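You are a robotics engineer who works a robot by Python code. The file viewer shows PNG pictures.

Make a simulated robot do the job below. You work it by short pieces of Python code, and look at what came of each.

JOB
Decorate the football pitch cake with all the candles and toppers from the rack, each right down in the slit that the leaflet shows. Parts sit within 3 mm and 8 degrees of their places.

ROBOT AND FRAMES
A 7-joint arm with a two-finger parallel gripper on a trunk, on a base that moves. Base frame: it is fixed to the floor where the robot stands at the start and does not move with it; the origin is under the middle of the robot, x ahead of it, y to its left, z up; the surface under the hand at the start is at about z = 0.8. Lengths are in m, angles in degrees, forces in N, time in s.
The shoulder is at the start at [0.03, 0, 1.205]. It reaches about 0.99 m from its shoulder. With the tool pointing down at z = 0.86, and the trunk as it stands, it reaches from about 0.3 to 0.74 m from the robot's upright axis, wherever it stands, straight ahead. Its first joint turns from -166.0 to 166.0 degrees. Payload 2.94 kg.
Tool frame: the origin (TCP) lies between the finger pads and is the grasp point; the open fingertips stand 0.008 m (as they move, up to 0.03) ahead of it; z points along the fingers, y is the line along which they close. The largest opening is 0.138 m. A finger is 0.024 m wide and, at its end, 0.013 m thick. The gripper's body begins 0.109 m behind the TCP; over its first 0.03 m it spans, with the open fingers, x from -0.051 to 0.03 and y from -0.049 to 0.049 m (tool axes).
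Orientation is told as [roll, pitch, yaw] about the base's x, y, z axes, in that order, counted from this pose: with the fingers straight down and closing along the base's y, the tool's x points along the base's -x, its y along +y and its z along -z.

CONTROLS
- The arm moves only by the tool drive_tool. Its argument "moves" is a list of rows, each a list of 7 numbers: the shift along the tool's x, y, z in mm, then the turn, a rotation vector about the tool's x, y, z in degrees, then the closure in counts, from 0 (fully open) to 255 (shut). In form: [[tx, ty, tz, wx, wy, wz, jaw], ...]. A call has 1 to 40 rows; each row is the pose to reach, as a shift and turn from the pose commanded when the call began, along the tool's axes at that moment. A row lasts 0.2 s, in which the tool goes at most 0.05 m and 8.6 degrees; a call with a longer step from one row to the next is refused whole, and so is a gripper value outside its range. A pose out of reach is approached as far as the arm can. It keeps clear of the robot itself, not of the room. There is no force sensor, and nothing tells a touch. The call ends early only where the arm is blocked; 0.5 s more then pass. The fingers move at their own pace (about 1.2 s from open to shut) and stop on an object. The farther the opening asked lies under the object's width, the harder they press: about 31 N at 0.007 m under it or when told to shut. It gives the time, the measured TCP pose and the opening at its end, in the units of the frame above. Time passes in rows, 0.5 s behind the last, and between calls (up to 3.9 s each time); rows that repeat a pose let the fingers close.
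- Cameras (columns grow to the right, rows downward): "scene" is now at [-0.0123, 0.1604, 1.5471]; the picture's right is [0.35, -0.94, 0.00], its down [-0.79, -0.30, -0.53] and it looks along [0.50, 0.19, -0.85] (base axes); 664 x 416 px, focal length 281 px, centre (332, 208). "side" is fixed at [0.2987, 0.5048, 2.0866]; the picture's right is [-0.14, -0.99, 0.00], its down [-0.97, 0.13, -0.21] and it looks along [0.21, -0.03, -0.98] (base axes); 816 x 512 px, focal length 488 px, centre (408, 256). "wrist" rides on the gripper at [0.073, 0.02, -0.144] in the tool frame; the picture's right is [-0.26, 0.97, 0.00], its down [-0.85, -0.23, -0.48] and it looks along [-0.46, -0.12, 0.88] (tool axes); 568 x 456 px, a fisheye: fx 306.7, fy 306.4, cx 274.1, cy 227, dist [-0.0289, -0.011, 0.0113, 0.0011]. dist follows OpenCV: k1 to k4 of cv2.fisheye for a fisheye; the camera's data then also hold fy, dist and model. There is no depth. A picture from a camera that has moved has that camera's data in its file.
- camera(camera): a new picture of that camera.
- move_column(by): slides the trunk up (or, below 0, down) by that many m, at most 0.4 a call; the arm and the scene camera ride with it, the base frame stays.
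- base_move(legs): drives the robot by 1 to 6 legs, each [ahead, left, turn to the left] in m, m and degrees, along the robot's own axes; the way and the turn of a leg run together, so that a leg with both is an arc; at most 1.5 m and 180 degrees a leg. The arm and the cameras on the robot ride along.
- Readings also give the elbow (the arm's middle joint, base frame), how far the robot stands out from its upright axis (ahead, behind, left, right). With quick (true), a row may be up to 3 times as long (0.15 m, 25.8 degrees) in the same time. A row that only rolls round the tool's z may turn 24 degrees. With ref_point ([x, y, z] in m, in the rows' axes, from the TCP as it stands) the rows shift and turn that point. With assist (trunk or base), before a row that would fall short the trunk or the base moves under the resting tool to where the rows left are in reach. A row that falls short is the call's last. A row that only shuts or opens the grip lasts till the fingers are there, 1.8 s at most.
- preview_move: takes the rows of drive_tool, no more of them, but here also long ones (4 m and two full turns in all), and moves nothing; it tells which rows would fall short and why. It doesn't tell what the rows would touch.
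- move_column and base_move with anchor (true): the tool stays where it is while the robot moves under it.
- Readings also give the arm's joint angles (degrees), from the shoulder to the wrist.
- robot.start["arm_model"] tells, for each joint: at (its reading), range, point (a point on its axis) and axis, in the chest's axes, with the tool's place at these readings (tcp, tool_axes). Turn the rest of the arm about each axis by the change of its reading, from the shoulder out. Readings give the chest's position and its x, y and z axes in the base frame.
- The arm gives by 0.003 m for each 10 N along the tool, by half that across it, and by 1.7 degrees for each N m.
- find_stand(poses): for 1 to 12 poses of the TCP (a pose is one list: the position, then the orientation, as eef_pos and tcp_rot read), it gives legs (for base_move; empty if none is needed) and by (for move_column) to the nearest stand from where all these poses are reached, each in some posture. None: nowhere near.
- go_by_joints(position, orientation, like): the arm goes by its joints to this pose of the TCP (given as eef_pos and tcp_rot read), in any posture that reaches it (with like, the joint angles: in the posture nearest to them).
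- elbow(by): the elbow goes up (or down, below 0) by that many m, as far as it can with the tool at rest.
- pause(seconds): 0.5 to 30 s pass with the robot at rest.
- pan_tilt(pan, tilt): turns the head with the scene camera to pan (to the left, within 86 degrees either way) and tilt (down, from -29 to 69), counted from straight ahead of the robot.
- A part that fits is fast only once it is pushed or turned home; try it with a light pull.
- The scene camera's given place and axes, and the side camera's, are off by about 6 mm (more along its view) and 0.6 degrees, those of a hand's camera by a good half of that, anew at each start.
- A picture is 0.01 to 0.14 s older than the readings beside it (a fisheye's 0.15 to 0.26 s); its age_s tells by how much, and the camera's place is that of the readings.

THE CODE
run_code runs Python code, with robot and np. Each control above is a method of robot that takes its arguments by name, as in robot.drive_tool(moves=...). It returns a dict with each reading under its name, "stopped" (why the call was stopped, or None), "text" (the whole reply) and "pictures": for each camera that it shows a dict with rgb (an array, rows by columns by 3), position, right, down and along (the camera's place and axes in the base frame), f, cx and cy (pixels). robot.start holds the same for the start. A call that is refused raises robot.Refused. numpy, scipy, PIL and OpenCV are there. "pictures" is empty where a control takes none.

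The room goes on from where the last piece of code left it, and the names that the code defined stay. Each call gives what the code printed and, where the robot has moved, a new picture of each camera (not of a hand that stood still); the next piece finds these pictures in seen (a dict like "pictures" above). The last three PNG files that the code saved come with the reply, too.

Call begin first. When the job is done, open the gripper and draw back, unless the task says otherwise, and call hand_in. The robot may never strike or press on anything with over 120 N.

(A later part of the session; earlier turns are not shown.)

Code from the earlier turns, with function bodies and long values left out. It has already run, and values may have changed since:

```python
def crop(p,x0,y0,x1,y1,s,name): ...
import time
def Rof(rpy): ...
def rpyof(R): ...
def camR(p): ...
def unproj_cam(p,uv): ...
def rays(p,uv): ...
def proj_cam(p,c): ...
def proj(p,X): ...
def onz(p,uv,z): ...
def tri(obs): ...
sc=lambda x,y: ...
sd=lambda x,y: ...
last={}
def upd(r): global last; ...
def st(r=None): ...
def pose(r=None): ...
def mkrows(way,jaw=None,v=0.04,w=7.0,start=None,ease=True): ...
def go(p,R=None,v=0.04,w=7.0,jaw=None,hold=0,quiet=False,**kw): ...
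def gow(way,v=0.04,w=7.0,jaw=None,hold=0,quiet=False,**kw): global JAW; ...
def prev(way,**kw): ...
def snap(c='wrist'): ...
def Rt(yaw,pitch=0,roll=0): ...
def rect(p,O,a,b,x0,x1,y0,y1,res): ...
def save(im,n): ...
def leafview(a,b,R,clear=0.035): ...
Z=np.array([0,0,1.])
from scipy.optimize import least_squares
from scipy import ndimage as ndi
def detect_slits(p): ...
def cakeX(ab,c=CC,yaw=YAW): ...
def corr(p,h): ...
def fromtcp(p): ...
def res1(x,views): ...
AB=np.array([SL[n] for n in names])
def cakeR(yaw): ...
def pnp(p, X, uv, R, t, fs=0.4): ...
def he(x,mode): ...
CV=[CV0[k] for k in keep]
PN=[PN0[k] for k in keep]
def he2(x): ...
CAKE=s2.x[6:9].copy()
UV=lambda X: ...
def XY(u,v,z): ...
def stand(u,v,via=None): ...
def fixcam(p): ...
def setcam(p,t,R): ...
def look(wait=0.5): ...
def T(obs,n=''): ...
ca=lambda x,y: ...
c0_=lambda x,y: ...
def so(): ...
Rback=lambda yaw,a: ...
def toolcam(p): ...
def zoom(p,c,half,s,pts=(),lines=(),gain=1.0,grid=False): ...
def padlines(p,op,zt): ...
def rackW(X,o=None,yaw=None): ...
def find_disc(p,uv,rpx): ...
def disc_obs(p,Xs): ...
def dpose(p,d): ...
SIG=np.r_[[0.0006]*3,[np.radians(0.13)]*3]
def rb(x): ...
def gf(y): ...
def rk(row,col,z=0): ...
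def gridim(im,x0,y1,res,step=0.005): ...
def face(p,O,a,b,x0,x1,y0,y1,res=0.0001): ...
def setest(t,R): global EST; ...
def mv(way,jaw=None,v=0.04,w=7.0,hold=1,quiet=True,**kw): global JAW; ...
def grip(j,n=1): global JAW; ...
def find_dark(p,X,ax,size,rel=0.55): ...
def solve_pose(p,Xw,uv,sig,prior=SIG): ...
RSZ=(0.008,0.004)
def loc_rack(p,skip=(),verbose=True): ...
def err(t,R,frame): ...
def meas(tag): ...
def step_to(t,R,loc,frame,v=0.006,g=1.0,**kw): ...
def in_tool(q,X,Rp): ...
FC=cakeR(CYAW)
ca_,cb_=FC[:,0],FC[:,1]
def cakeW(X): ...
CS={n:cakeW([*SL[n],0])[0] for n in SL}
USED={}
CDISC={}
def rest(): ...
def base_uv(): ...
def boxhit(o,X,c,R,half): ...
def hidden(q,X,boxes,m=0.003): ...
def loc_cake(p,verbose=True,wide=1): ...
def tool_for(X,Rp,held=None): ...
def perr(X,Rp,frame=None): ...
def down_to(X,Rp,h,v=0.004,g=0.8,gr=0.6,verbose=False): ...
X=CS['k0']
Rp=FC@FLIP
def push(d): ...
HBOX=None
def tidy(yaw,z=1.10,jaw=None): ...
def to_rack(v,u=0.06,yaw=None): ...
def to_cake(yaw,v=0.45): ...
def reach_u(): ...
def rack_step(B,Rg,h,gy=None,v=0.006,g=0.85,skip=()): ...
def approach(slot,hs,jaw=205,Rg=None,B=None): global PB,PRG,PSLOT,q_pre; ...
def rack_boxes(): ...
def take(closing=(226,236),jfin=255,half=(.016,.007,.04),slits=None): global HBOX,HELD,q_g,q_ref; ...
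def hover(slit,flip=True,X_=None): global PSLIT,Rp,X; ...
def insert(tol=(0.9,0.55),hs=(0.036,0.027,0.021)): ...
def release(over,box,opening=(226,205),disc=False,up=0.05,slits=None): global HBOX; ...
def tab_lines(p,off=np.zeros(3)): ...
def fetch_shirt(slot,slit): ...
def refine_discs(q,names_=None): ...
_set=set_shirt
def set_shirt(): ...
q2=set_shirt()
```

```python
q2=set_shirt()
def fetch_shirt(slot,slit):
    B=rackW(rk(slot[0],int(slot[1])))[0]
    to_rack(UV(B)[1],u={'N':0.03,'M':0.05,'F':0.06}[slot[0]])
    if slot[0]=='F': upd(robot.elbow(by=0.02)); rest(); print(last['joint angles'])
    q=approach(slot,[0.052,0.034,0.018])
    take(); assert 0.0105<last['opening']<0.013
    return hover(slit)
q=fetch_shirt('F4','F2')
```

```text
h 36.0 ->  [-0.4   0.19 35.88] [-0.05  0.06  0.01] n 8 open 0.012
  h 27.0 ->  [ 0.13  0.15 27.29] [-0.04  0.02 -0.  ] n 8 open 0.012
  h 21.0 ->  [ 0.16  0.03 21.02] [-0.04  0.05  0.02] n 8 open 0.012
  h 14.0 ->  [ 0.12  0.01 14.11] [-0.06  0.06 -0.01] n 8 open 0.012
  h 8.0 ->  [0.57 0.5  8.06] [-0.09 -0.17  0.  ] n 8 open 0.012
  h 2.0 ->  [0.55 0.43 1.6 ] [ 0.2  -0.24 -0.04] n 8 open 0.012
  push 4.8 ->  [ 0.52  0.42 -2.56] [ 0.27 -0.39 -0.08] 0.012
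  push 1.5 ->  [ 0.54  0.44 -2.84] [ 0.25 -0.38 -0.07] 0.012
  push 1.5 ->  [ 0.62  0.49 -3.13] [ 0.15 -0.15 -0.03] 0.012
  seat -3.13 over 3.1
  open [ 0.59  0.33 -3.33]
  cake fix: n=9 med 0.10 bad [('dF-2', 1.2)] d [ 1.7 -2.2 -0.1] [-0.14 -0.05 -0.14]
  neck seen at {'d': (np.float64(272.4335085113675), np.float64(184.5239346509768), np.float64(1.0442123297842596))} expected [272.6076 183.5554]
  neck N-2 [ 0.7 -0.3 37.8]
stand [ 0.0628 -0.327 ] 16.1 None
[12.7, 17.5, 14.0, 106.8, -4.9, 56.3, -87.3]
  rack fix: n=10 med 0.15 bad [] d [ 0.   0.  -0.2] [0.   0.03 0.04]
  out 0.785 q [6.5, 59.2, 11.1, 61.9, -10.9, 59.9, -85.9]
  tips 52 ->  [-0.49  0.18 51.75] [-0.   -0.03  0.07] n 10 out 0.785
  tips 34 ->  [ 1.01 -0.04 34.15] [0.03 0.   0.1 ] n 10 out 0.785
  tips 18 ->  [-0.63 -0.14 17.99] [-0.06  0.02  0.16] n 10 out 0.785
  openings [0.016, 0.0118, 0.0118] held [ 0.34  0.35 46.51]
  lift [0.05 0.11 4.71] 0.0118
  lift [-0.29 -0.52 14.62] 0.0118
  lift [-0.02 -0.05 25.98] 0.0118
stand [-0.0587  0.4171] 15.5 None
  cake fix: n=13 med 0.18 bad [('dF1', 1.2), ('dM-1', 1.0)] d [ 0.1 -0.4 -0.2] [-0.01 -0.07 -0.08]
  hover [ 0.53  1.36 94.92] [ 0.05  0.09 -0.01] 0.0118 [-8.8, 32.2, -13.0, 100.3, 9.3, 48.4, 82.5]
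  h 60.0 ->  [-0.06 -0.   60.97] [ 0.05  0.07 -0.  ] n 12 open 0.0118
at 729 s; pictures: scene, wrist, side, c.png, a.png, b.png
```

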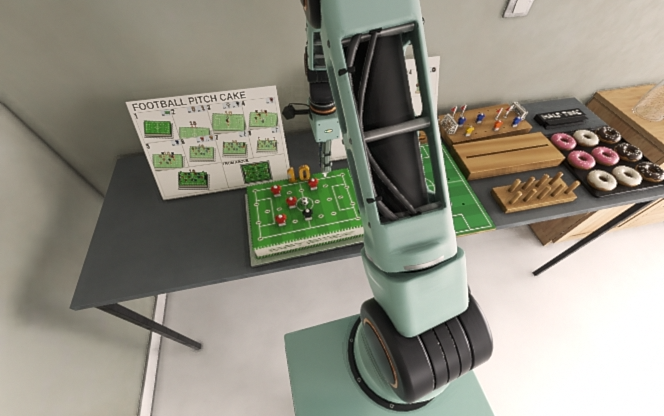

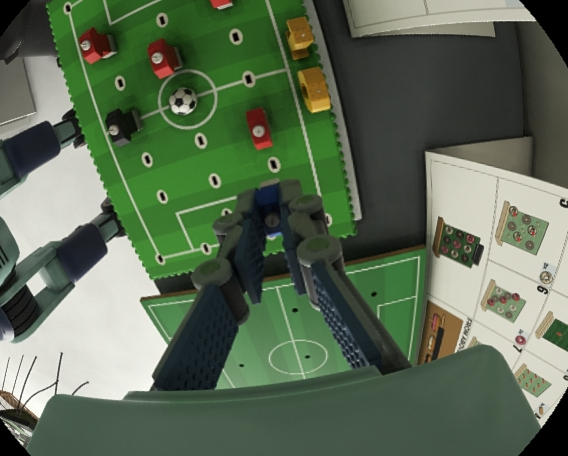

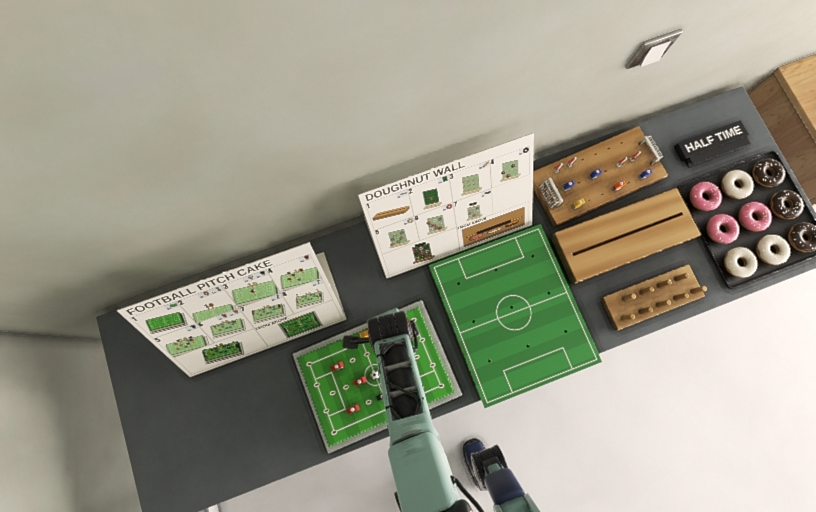

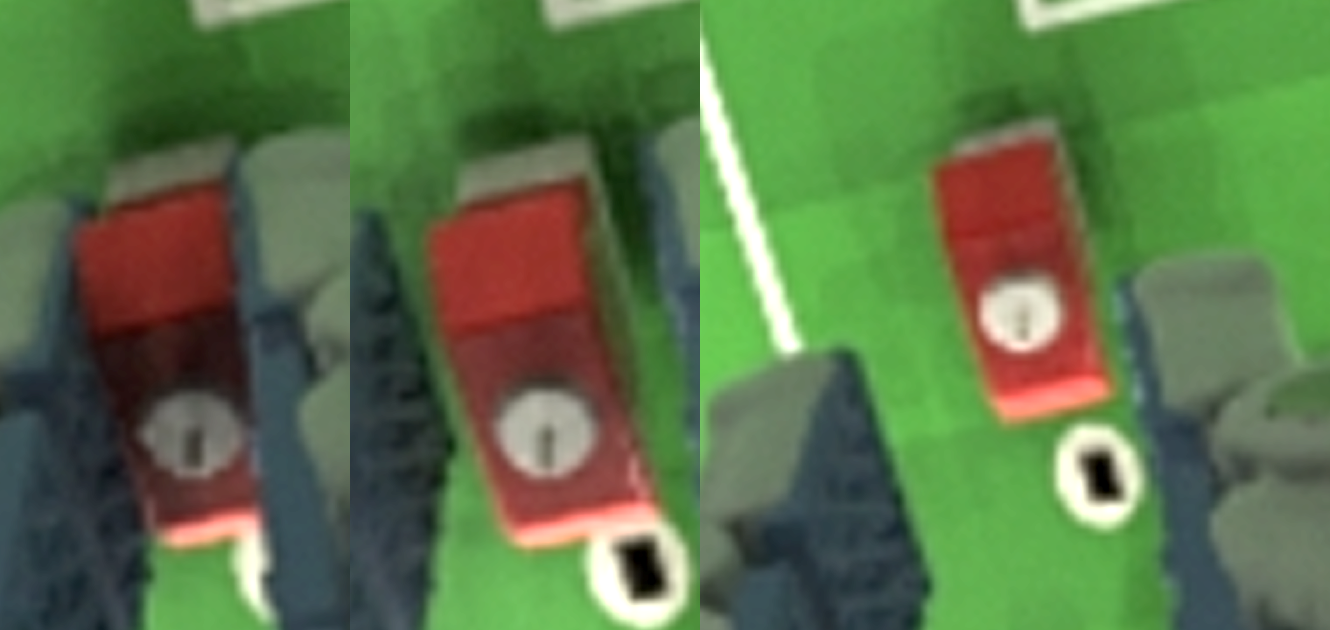

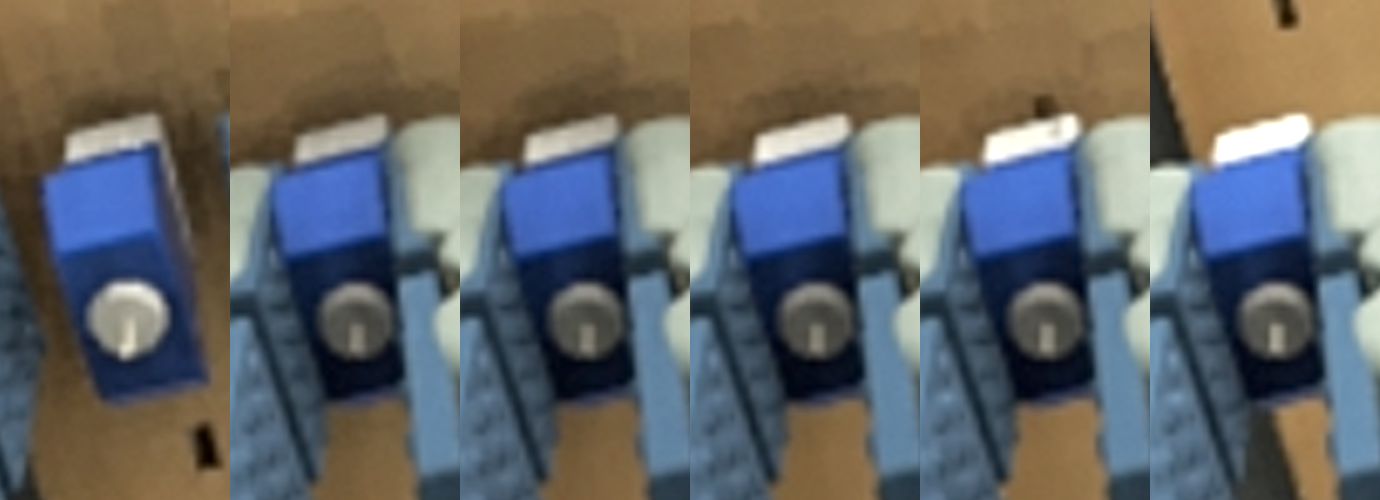

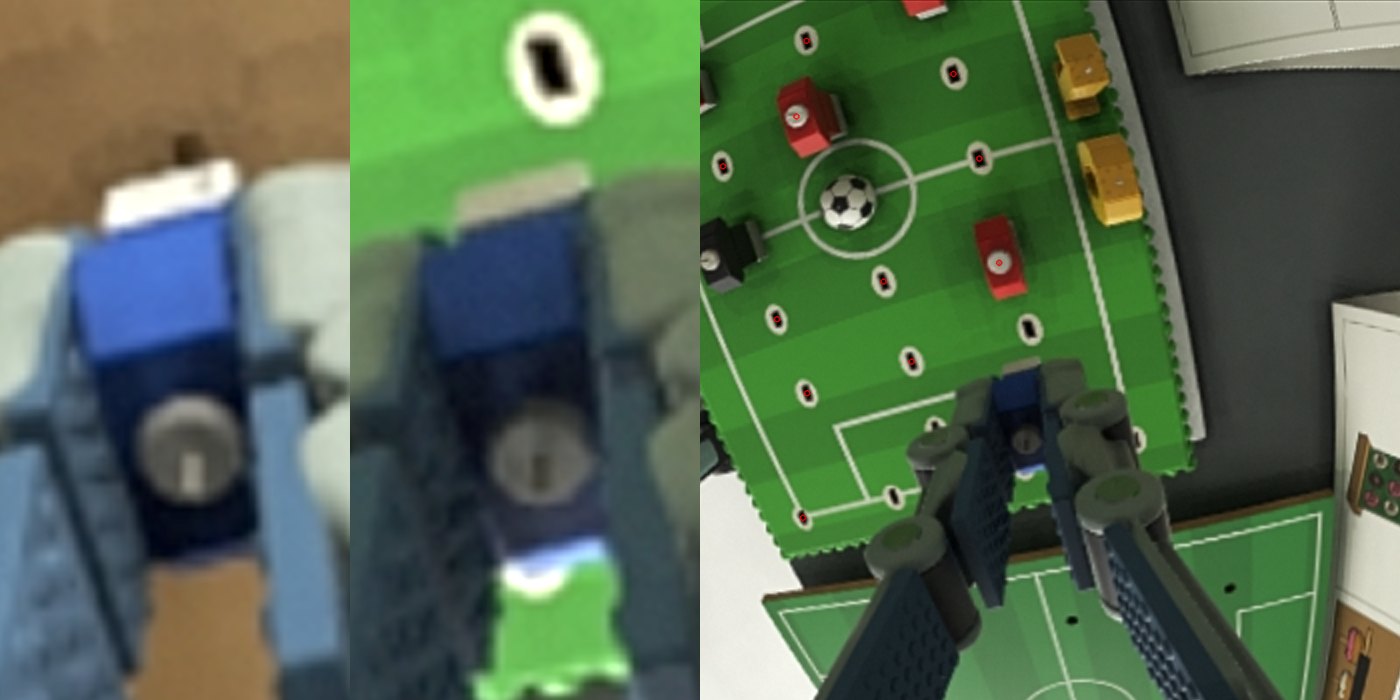

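```python
def ridge(p,X0,nrm,half=0.0036,n=37):
    s=np.linspace(-half,half,n); uv=proj(p,X0+s[:,None]*nrm)
    if uv.min()<2 or uv[:,0].max()>565 or uv[:,1].max()>453: return None
    if 'sp' not in p: p['sp']=[ndi.spline_filter(p['rgb'][...,c].astype(float),3) for c in range(3)]
    r,g,b=[ndi.map_coordinates(p['sp'][c],[uv[:,1],uv[:,0]],order=3,prefilter=False) for c in range(3)]
    v=(r+b)/2; e=np.r_[0:3,n-3:n]
    if not (g[e]>1.35*r[e]).all() or not (g[e]>1.5*b[e]).all(): return None
    lo=np.median(v[e]); hi=v.max(); i=v.argmax()
    if hi-lo<55 or g[i]>1.35*r[i] or g[i]<0.9*r[i]: return None
    w=np.clip((v-lo)/(hi-lo)-0.25,0,None); c=(w*s).sum()/w.sum()
    if np.sqrt((w*(s-c)**2).sum()/w.sum())>0.0012: return None
    return c
LINES=[('b',84,(-128,128)),('b',-84,(-128,128)),('a',136,(-78,78)),('a',-136,(-78,78)),('a',0,(-78,78)),('a',94,(-40,40)),('a',-94,(-40,40)),
       ('b',45.5,(100,130)),('b',-45.5,(100,130)),('b',45.5,(-130,-100)),('b',-45.5,(-130,-100))]
def line_samples(L,step=7):
    ax,c,(s0,s1)=L; out=[]
    for s_ in np.arange(s0,s1+.1,step):
        ab=np.array([s_,c] if ax=='b' else [c,s_])/1000
        if np.min(np.linalg.norm(AB-ab,axis=1))<0.0115: continue
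        if ax=='b' and abs(s_)<6: continue
        if ax=='a' and ((c==0 and abs(abs(s_)-25)<6) or (abs(c)>130 and abs(abs(s_)-45.5)<6)): continue
        out.append((cakeW([*ab,0])[0],cb_ if ax=='b' else ca_))
    return out
views=[]
for p,(R_,t_) in zip(CV,PN):
    qq=dict(p); qq['position']=CAKE+FC@t_; qq['right'],qq['down'],qq['along']=(FC@R_).T; views.append(qq)
NL=[]
for L in LINES:
    o=[ridge(v,X0,nr) for v in views for X0,nr in line_samples(L)]; o=np.array([x for x in o if x is not None])*1000
    print(L,len(o),np.median(o).round(2),o.std().round(2)); NL.append((L[0],L[1]+np.median(o),L[2]))
LS=[s_ for L in NL for s_ in line_samples(L)]
def loc_cake(p,verbose=True,lines=True):
    q=p; prior=SIG*[2,2,1.5,1,1,1.5]; d=np.zeros(6)
    for it in range(3):
        boxes=list(USED.values())
        if HBOX is not None:
            t,R=q['tool']; boxes=boxes+[(t+R@HBOX[0],R,HBOX[1])]
        Xw=[];uv=[];nm=[]
        if it<2:
          for n,X_ in CS.items():
            if n in USED or hidden(q,X_,boxes,m=0.002): continue
            f=find_dark(q,X_,np.array([ca_,cb_]),RSZ)
            if f and f[2]>0.85: Xw.append(X_);uv.append(f[:2]);nm.append(n)
          keep_=(Xw,uv,nm)
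        Xw,uv,nm=keep_; Xw=np.array(Xw).reshape(-1,3); uv=np.array(uv).reshape(-1,2)
        LX=[];LU=[];LN=[]
        if lines:
          for X0,nr in LS:
            if hidden(q,X0,boxes,m=0.002): continue
            c=ridge(q,X0,nr)
            if c is None: continue
            u0,u1=proj(q,[X0+c*nr,X0+c*nr+np.cross(nr,Z)*0.002]); tg=(u1-u0)/np.linalg.norm(u1-u0)
            LX.append(X0);LU.append(u0);LN.append([-tg[1],tg[0]])
          p['sp']=q.get('sp',None) or p.get('sp')
          if p['sp'] is None: del p['sp']
        LX=np.array(LX).reshape(-1,3);LU=np.array(LU).reshape(-1,2);LN=np.array(LN).reshape(-1,2)
        def f(d):
            c=dpose(p,d); o=[d/prior]
            if len(Xw): o.append(((proj(c,Xw)-uv)/0.15).ravel())
            if len(LX): o.append(((proj(c,LX)-LU)*LN).sum(1)/0.3)
            return np.concatenate(o)
        s_=least_squares(f,d,x_scale=1e-3,loss='soft_l1'); s_=least_squares(f,s_.x,x_scale=1e-3,loss='cauchy',f_scale=2); d=s_.x; q=dpose(p,d)
    rs=np.linalg.norm(s_.fun[6:6+2*len(Xw)].reshape(-1,2),axis=1)*.15; rl=s_.fun[6+2*len(Xw):]*.3
    if verbose: print('  cake fix: slits %d med %.2f, line pts %d med %.2f, d'%(len(rs),np.median(rs) if len(rs) else 0,len(rl),np.median(abs(rl)) if len(rl) else 0),(d[:3]*1000).round(1),np.degrees(d[3:]).round(2))
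    assert 2*len(rs)+len(rl)>=8
    q['uv']=np.vstack([uv,LU]); q['nm']=nm+['l']*(len(rl)//2); setest(*q['tool']); return q
p=look()
for ln in (False,True):
    t0=time.time(); q=loc_cake(p,lines=ln); print(perr(X,Rp),time.time()-t0)
save(zoom(q,(250,160),(220,160),2.5,pts=[(q['uv'],(255,0,0))]),'a.png')
```

```text
('b', 84, (-128, 128)) 498 -0.42 0.11
('b', -84, (-128, 128)) 470 0.21 0.1
('a', 136, (-78, 78)) 140 -0.56 0.15
('a', -136, (-78, 78)) 159 0.48 0.11
('a', 0, (-78, 78)) 143 0.23 0.05
('a', 94, (-40, 40)) 178 -0.2 0.09
('a', -94, (-40, 40)) 175 0.11 0.06
('b', 45.5, (100, 130)) 70 -0.06 0.06
('b', -45.5, (100, 130)) 64 0.06 0.08
('b', 45.5, (-130, -100)) 68 -0.03 0.1
('b', -45.5, (-130, -100)) 62 0.1 0.08
  cake fix: slits 9 med 0.12, line pts 0 med 0.00, d [ 0.   0.5 -0.1] [-0.03 -0.03 -0.03]
(array([-0.0262,  0.0765, 60.9184]), array([0.0418, 0.0768, 0.012 ])) 0.3161177635192871
  cake fix: slits 9 med 0.17, line pts 66 med 0.05, d [0.1 0.5 0.2] [ 0.01 -0.03 -0.07]
(array([ 0.0258,  0.13  , 61.2335]), array([ 0.0502,  0.1125, -0.0268])) 0.8595137596130371
at 729 s; pictures: scene, wrist, side, a.png
```

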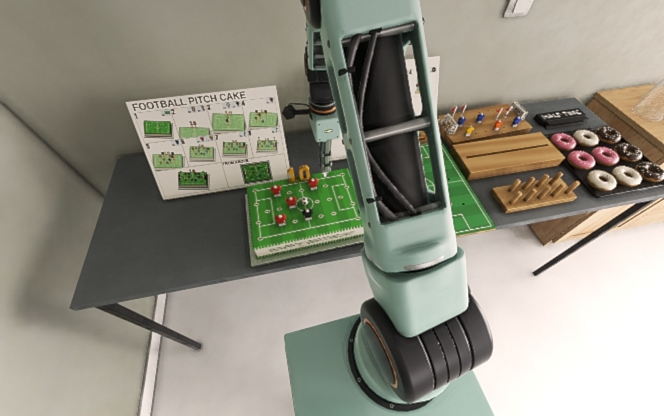

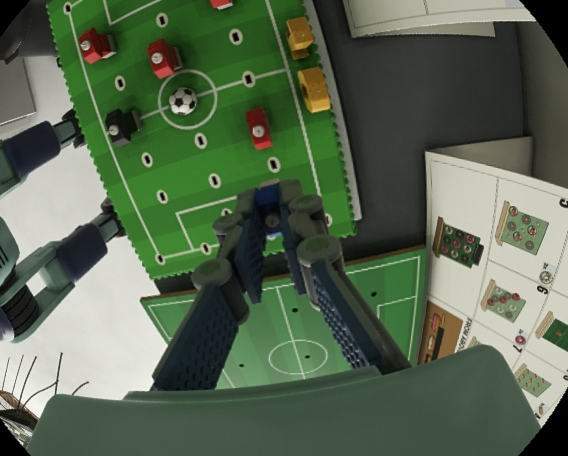

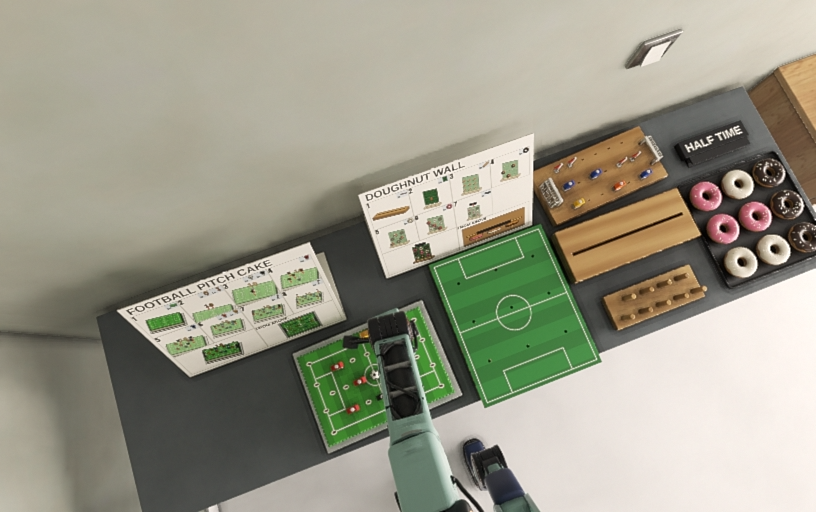

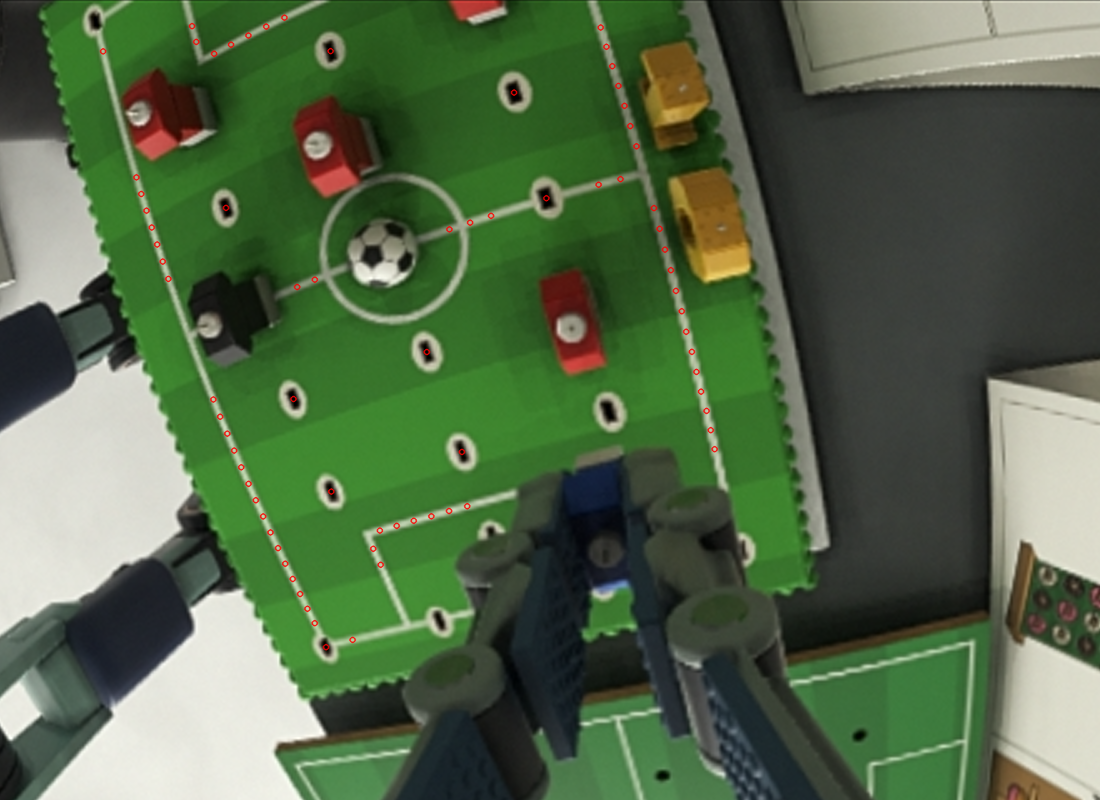

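```python
q2=set_shirt()
q=fetch_shirt('N5','M2')
```

```text
h 36.0 ->  [ 0.01  0.23 35.86] [ 0.03  0.1  -0.02] n 38 open 0.0118
  h 27.0 ->  [ 0.82 -0.13 26.48] [-0.12 -0.4  -0.03] n 35 open 0.0118
  h 21.0 ->  [ 0.34 -0.08 21.11] [ 0.03  0.14 -0.05] n 34 open 0.0118
  h 14.0 ->  [-0.57 -0.06 14.54] [ 0.02  0.15 -0.06] n 33 open 0.0118
  h 8.0 ->  [-0.52 -0.07  7.86] [-0.01  0.12 -0.05] n 32 open 0.0118
  h 2.0 ->  [-0.51 -0.18  1.68] [ 0.03  0.14 -0.06] n 30 open 0.0118
  push 4.9 ->  [-0.27 -0.14 -1.78] [-0.01  0.13 -0.04] 0.0118
  push 1.5 ->  [-0.27 -0.4  -1.85] [-0.09  0.17 -0.03] 0.0118
  seat -1.85 over 2.8
  open [-0.28 -0.17 -2.14]
  cake fix: slits 10 med 0.24, line pts 59 med 0.06, d [-0.1  0.   0.8] [ 0.05 -0.01 -0.06]
  neck seen at {'d': (np.float64(272.5222409497289), np.float64(183.60160486589476), np.float64(1.1663289554986338))} expected [273.4296 182.9432]
  neck F2 [ 0.3 -0.7 37.8]
stand [ 0.027  -0.3646] 15.3 None
  rack fix: n=10 med 0.12 bad [] d [-0.2 -0.2  0.3] [-0.02  0.04  0.01]
  out 0.669 q [8.9, 47.1, 11.0, 86.5, -10.8, 47.4, -85.0]
  tips 52 ->  [ 0.24 -0.08 52.58] [ 0.03  0.01 -0.05] n 8 out 0.669
  tips 34 ->  [-0.51 -0.04 33.55] [ 0.08  0.01 -0.03] n 9 out 0.669
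  tips 18 ->  [-0.38 -0.12 17.95] [0.1  0.04 0.  ] n 8 out 0.669
  openings [0.0162, 0.0117, 0.0117] held [ 0.31  0.31 46.96]
  lift [-0.04  0.08  5.36] 0.0117
  lift [-0.34  0.36 13.21] 0.0117
  lift [ 0.24  0.46 27.36] 0.0117
stand [-0.0632  0.4286] 15.7 None
  cake fix: slits 8 med 0.20, line pts 72 med 0.04, d [-0.3  0.1 -0.6] [-0.06 -0.01 -0.1 ]
  hover [ 1.88 -0.28 95.94] [-0.11 -0.19  0.01] 0.0117 [-8.9, 25.7, -12.1, 111.0, 7.0, 44.3, 83.3]
  h 60.0 ->  [-0.24  0.97 59.08] [-0.14 -0.21  0.03] n 37 open 0.0117
at 796 s; pictures: scene, wrist, side, c.png, a.png, b.png
```

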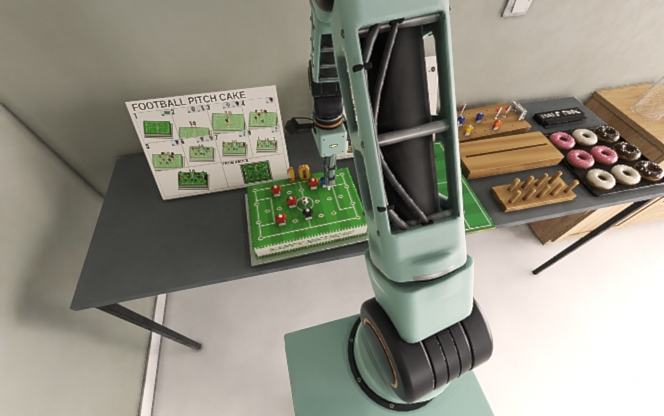

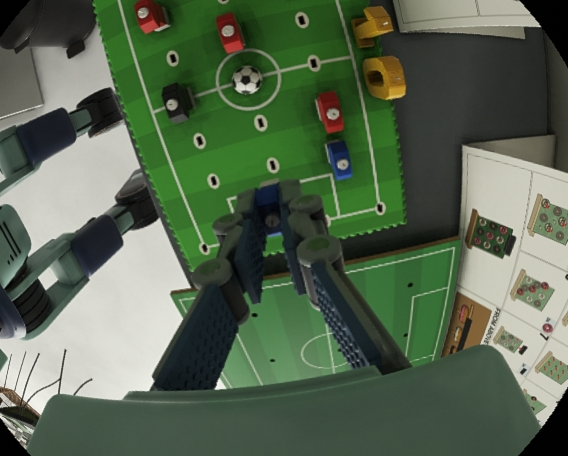

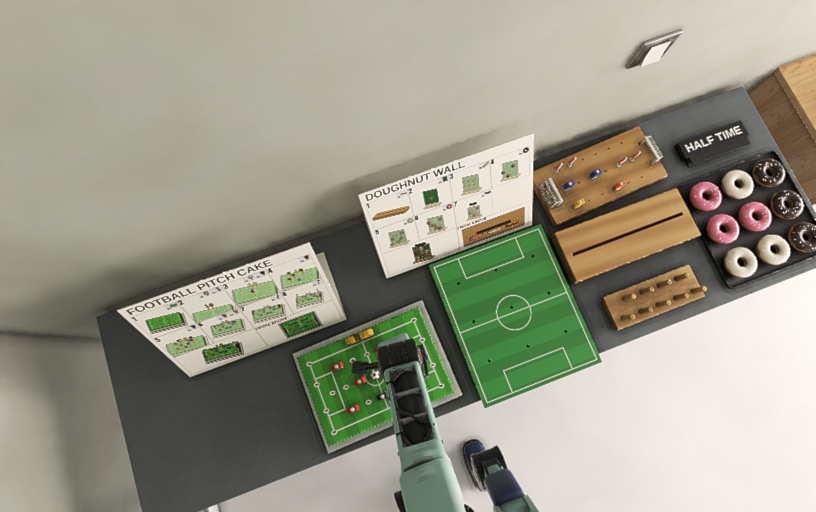

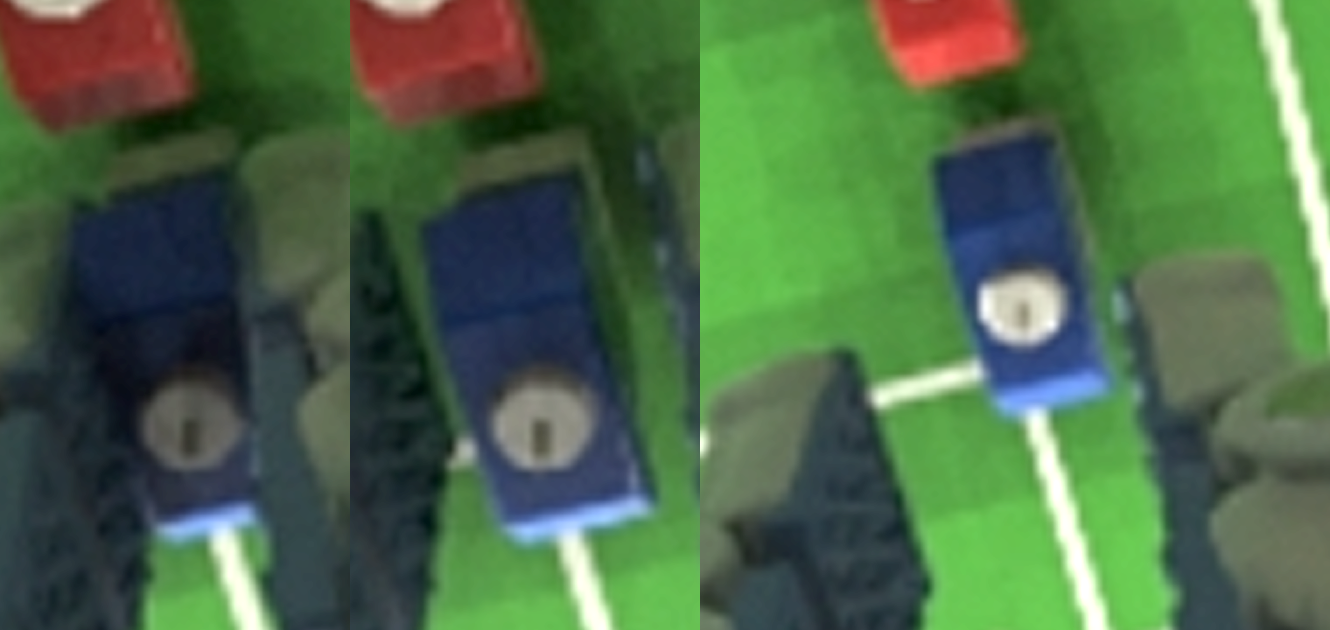

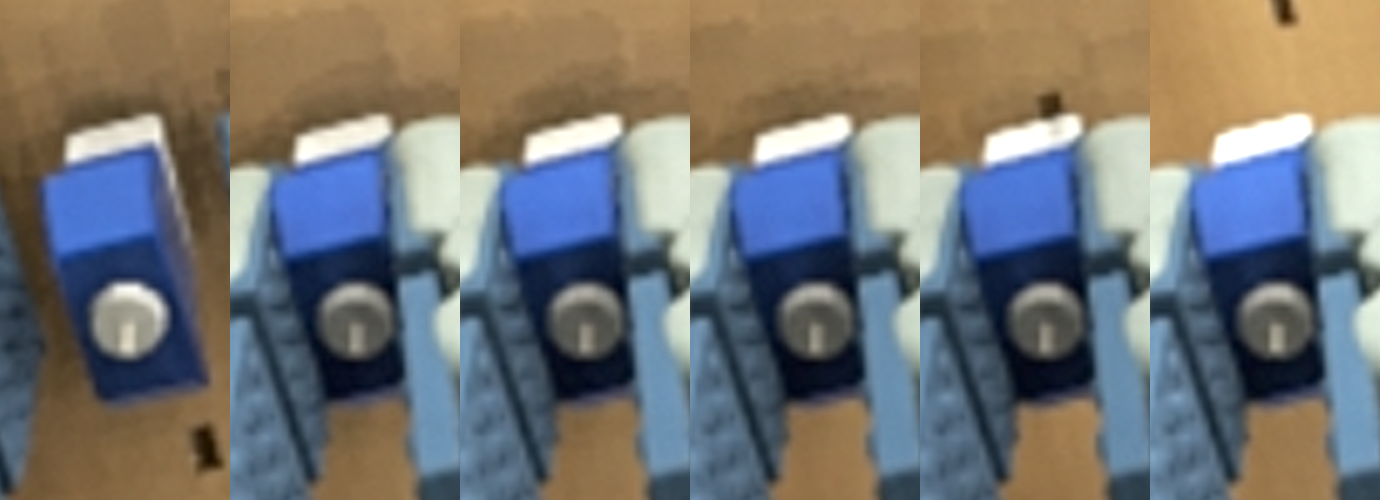

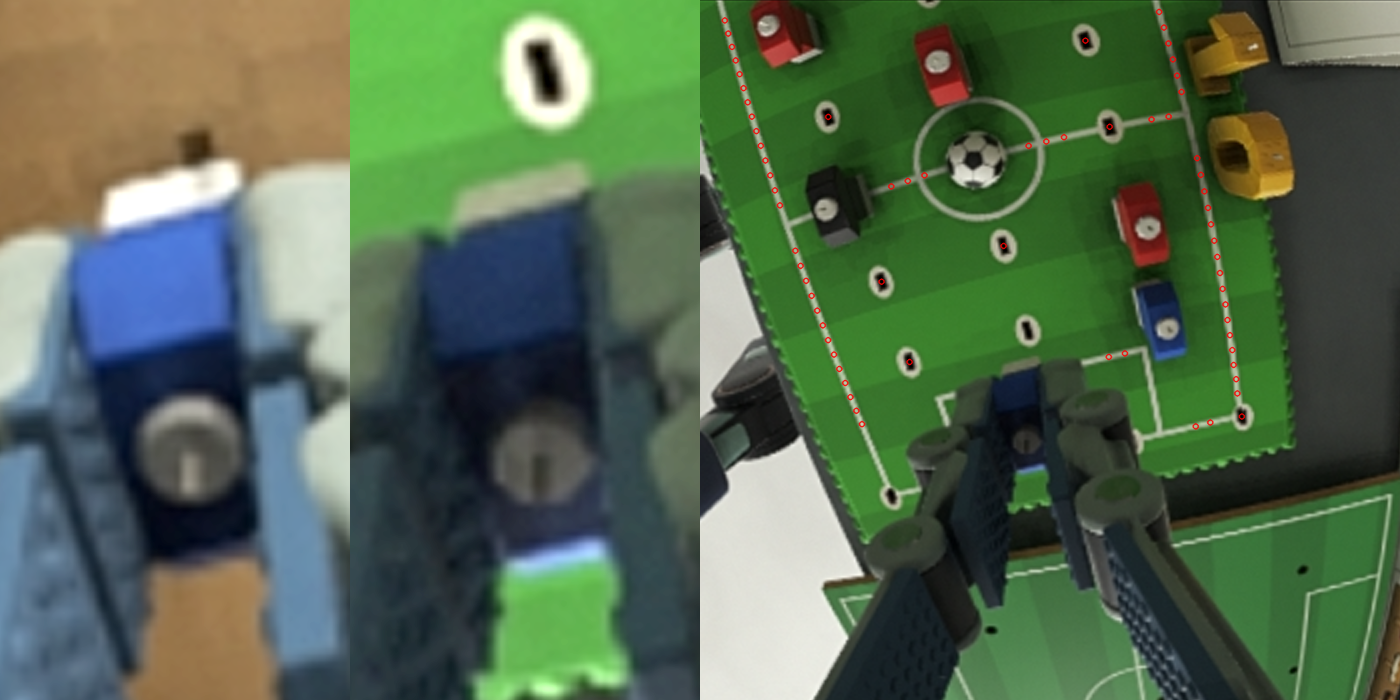

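```python
q2=set_shirt()
q=fetch_shirt('M2','N1')
```

```text
h 36.0 ->  [ 0.26  0.59 36.81] [-0.04  0.24  0.04] n 36 open 0.0117
  h 27.0 ->  [-0.09 -0.59 27.  ] [-0.09  0.27  0.01] n 31 open 0.0117
  h 21.0 ->  [-0.48  0.22 21.02] [ 0.28 -0.35  0.02] n 30 open 0.0117
  h 14.0 ->  [ 0.05  0.31 13.88] [ 0.25 -0.35  0.04] n 28 open 0.0117
  h 8.0 ->  [-0.2   0.19  7.67] [ 0.22 -0.3   0.03] n 28 open 0.0117
  h 2.0 ->  [-0.15  0.05  2.25] [-0.16  0.3   0.04] n 28 open 0.0117
  push 5.5 ->  [-0.22 -0.04 -2.24] [-0.08  0.28  0.02] 0.0117
  push 1.5 ->  [-0.22 -0.04 -2.33] [-0.08  0.27  0.08] 0.0117
  seat -2.33 over 2.6
  open [-0.3   0.28 -2.45]
  cake fix: slits 7 med 0.21, line pts 60 med 0.06, d [1.2 0.2 0.4] [ 0.02 -0.08  0.02]
  neck seen at {'d': (np.float64(272.0427054753668), np.float64(184.58587617797923), np.float64(1.1648556701607622))} expected [272.8027 184.0748]
  neck M2 [ 0.2 -0.6 37.8]
stand [ 0.0512 -0.2526] 15.7 None
  rack fix: n=12 med 0.15 bad [] d [-0.1 -0.5 -0. ] [-0.06  0.04 -0.01]
  out 0.726 q [7.2, 51.5, 11.8, 77.8, -11.9, 51.8, -83.2]
  tips 52 ->  [ 0.93 -0.37 52.07] [ 0.07 -0.11  0.23] n 12 out 0.726
  tips 34 ->  [ 0.05  0.4  33.94] [ 0.05 -0.16  0.25] n 12 out 0.727
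  tips 18 ->  [-0.37 -0.37 17.95] [-0.42 -0.   -0.27] n 12 out 0.728
  openings [0.0159, 0.0119, 0.0119] held [ 0.29  0.22 47.12]
  lift [0.13 0.1  4.7 ] 0.0119
  lift [ 0.22 -0.12 14.14] 0.0119
  lift [-0.02 -0.59 25.98] 0.0119
stand [-0.0636  0.4672] 15.6 None
  cake fix: slits 8 med 0.20, line pts 84 med 0.05, d [ 0.4  0.  -0.2] [-0.05  0.   -0.08]
  hover [ 0.48  2.01 94.57] [-0.01  0.16 -0.12] 0.0119 [-8.8, 19.2, -12.6, 122.0, 6.5, 39.1, 82.8]
  h 60.0 ->  [-0.09 -0.05 59.69] [-0.01  0.2  -0.09] n 31 open 0.0119
at 861 s; pictures: scene, wrist, side, c.png, a.png, b.png
```

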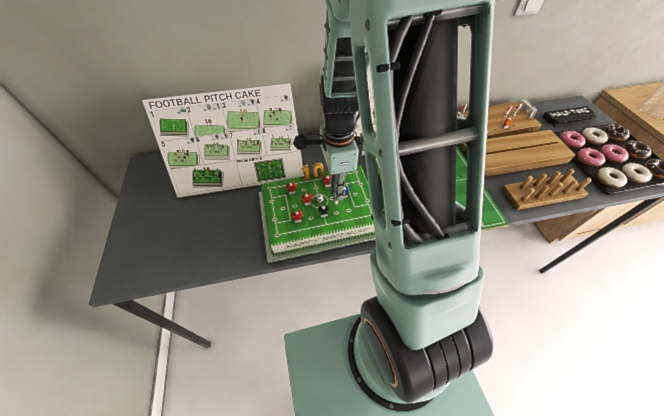

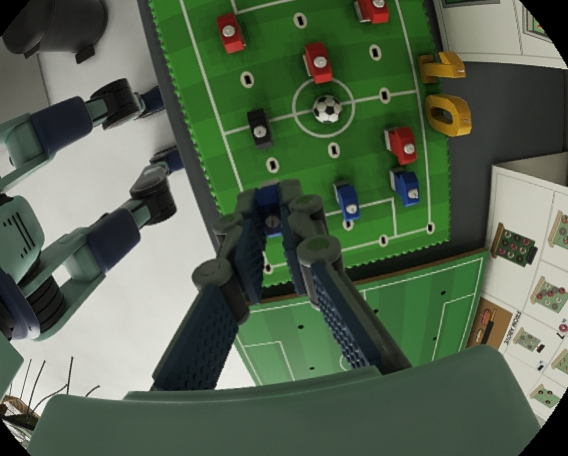

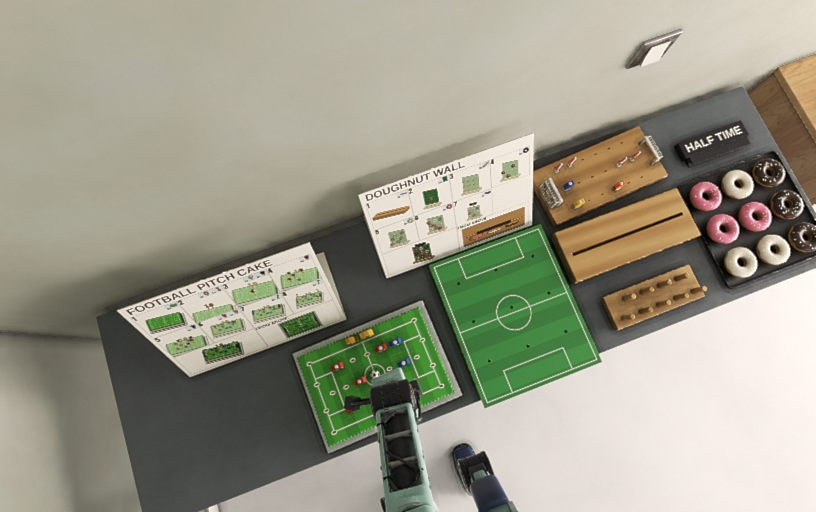

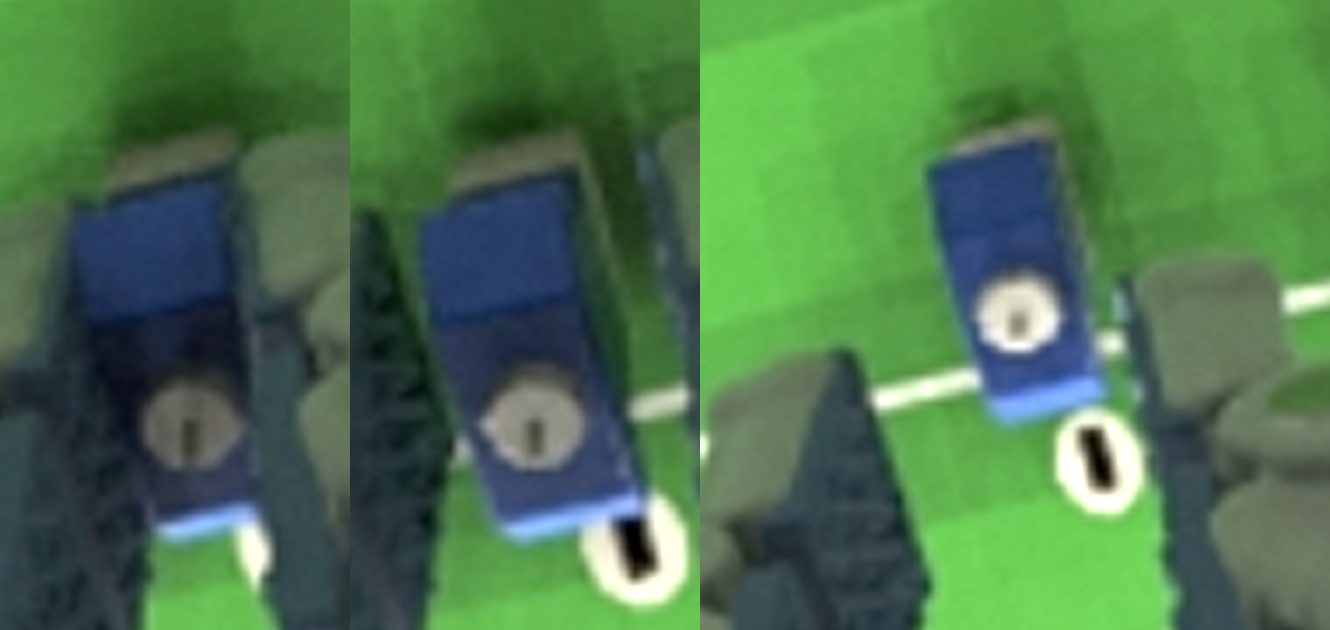

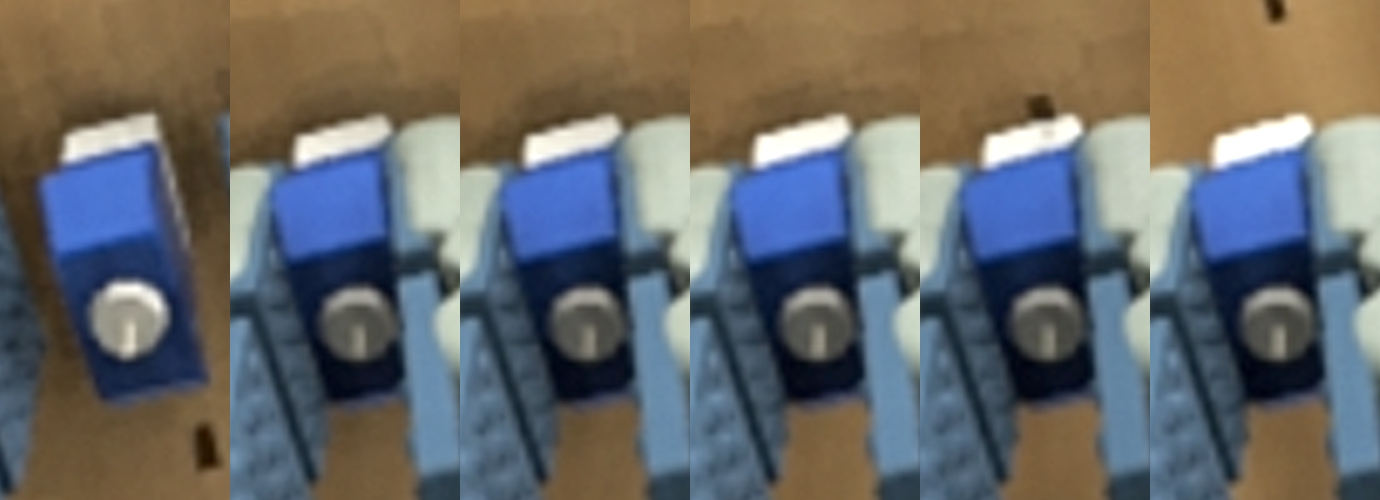

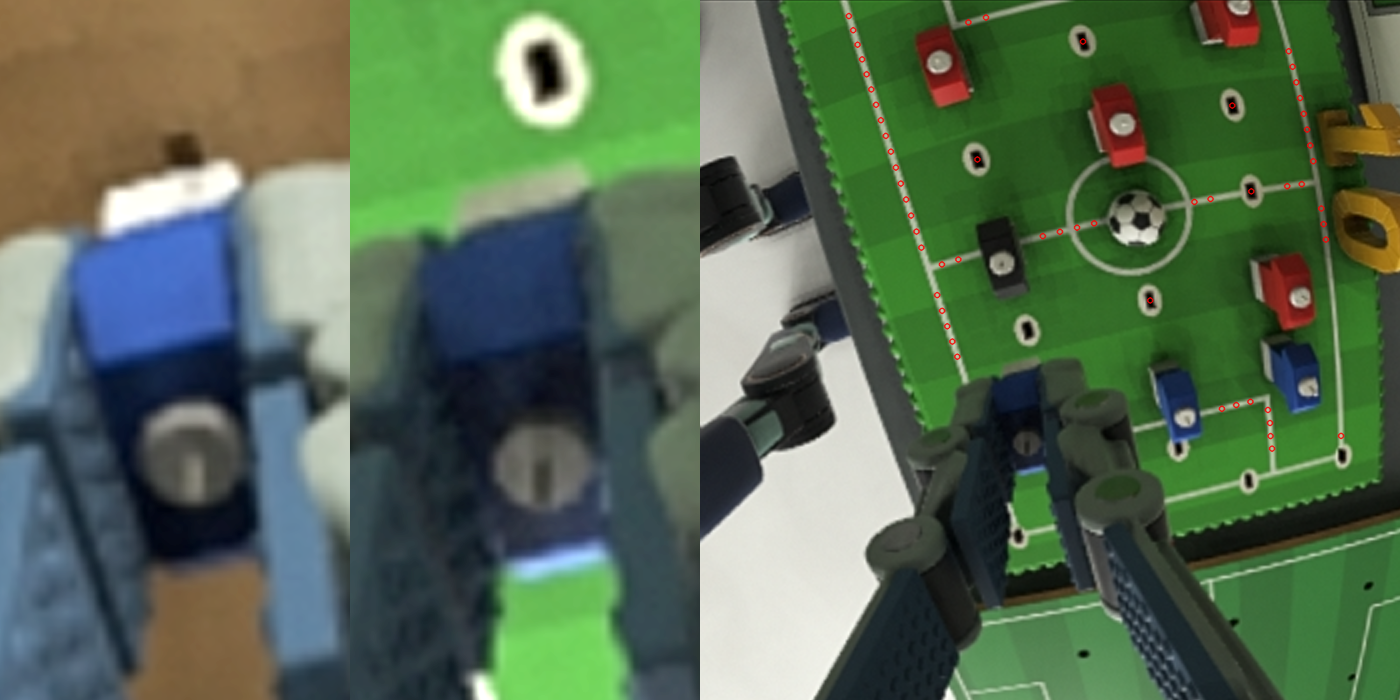

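```python
q2=set_shirt()
q=fetch_shirt('M0','F-1')
```

```text
h 36.0 ->  [ 0.05  0.31 36.61] [-0.01  0.14 -0.1 ] n 27 open 0.0119
  h 27.0 ->  [ 0.11  0.24 26.74] [-0.18 -0.35 -0.09] n 26 open 0.0119
  h 21.0 ->  [-0.08 -0.43 20.77] [ 0.15 -0.11  0.16] n 25 open 0.0119
  h 14.0 ->  [-0.12 -0.25 14.4 ] [ 0.18 -0.13  0.18] n 24 open 0.0119
  h 8.0 ->  [-0.13  0.21  7.39] [ 0.24 -0.11  0.2 ] n 23 open 0.0119
  h 2.0 ->  [-0.18  0.3   2.28] [ 0.16 -0.08  0.18] n 23 open 0.0119
  push 5.5 ->  [ 0.21  0.3  -2.83] [ 0.19 -0.12  0.18] 0.0119
  push 1.5 ->  [ 0.22  0.32 -2.9 ] [ 0.18 -0.14  0.19] 0.0119
  push 1.5 ->  [ 0.22  0.31 -2.91] [ 0.17 -0.14  0.2 ] 0.0119
  seat -2.91 over 3.6
!! off [ 2.1 -2.2  3.4] None
  open [ 0.09  0.16 -3.08]
  cake fix: slits 5 med 0.23, line pts 49 med 0.05, d [ 1.3 -0.4  0.1] [-0.05 -0.03 -0.05]
  neck seen at {'d': (np.float64(272.3311245819398), np.float64(182.32215719063544), np.float64(1.1934747473539897))} expected [272.4458 181.6684]
  neck N1 [ 0.4 -0.2 37.8]
stand [ 0.0509 -0.2469] 15.4 None
  rack fix: n=9 med 0.10 bad [] d [ 0.3 -0.6  0.4] [-0.09  0.01 -0.09]
  out 0.723 q [0.3, 52.0, 12.5, 76.9, -12.4, 52.4, -76.1]
  tips 52 ->  [-0.11  0.73 52.45] [-0.02 -0.11  0.01] n 9 out 0.724
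  tips 34 ->  [-0.33  0.51 33.84] [-0.03 -0.12  0.01] n 8 out 0.724
  tips 18 ->  [ 0.66 -0.72 18.29] [ 0.01 -0.01  0.01] n 8 out 0.723
  tips 23 ->  [-0.52  0.7  23.15] [-0.03 -0.13  0.01] n 8 out 0.724
  tips 18 ->  [ 0.07 -0.55 17.63] [0.08 0.41 0.01] n 8 out 0.723
  tips 23 ->  [ 0.03  0.37 22.99] [ 0.01 -0.15  0.  ] n 8 out 0.724
  tips 18 ->  [-0.18 -0.54 18.34] [-0. -0.  0.] n 8 out 0.723
  openings [0.0157, 0.0128, 0.012] held [ 0.19  0.07 47.39]
  lift [-0.11  0.11  4.51] 0.012
  lift [-0.09 -0.12 13.46] 0.012
  lift [-0.25  0.19 26.43] 0.012
stand [-0.0585  0.4698] 15.2 None
  cake fix: slits 8 med 0.18, line pts 62 med 0.05, d [ 0.4 -0.7  0.1] [-0.03 -0.08 -0.03]
  hover [ 0.82  0.01 93.88] [-0.04  0.01 -0.22] 0.012 [-14.3, 32.4, -10.6, 99.6, 7.6, 48.7, 90.8]
  h 60.0 ->  [ 0.75  0.39 59.98] [-0.13 -0.02 -0.18] n 37 open 0.012
at 932 s; pictures: scene, wrist, side, c.png, a.png, b.png
```

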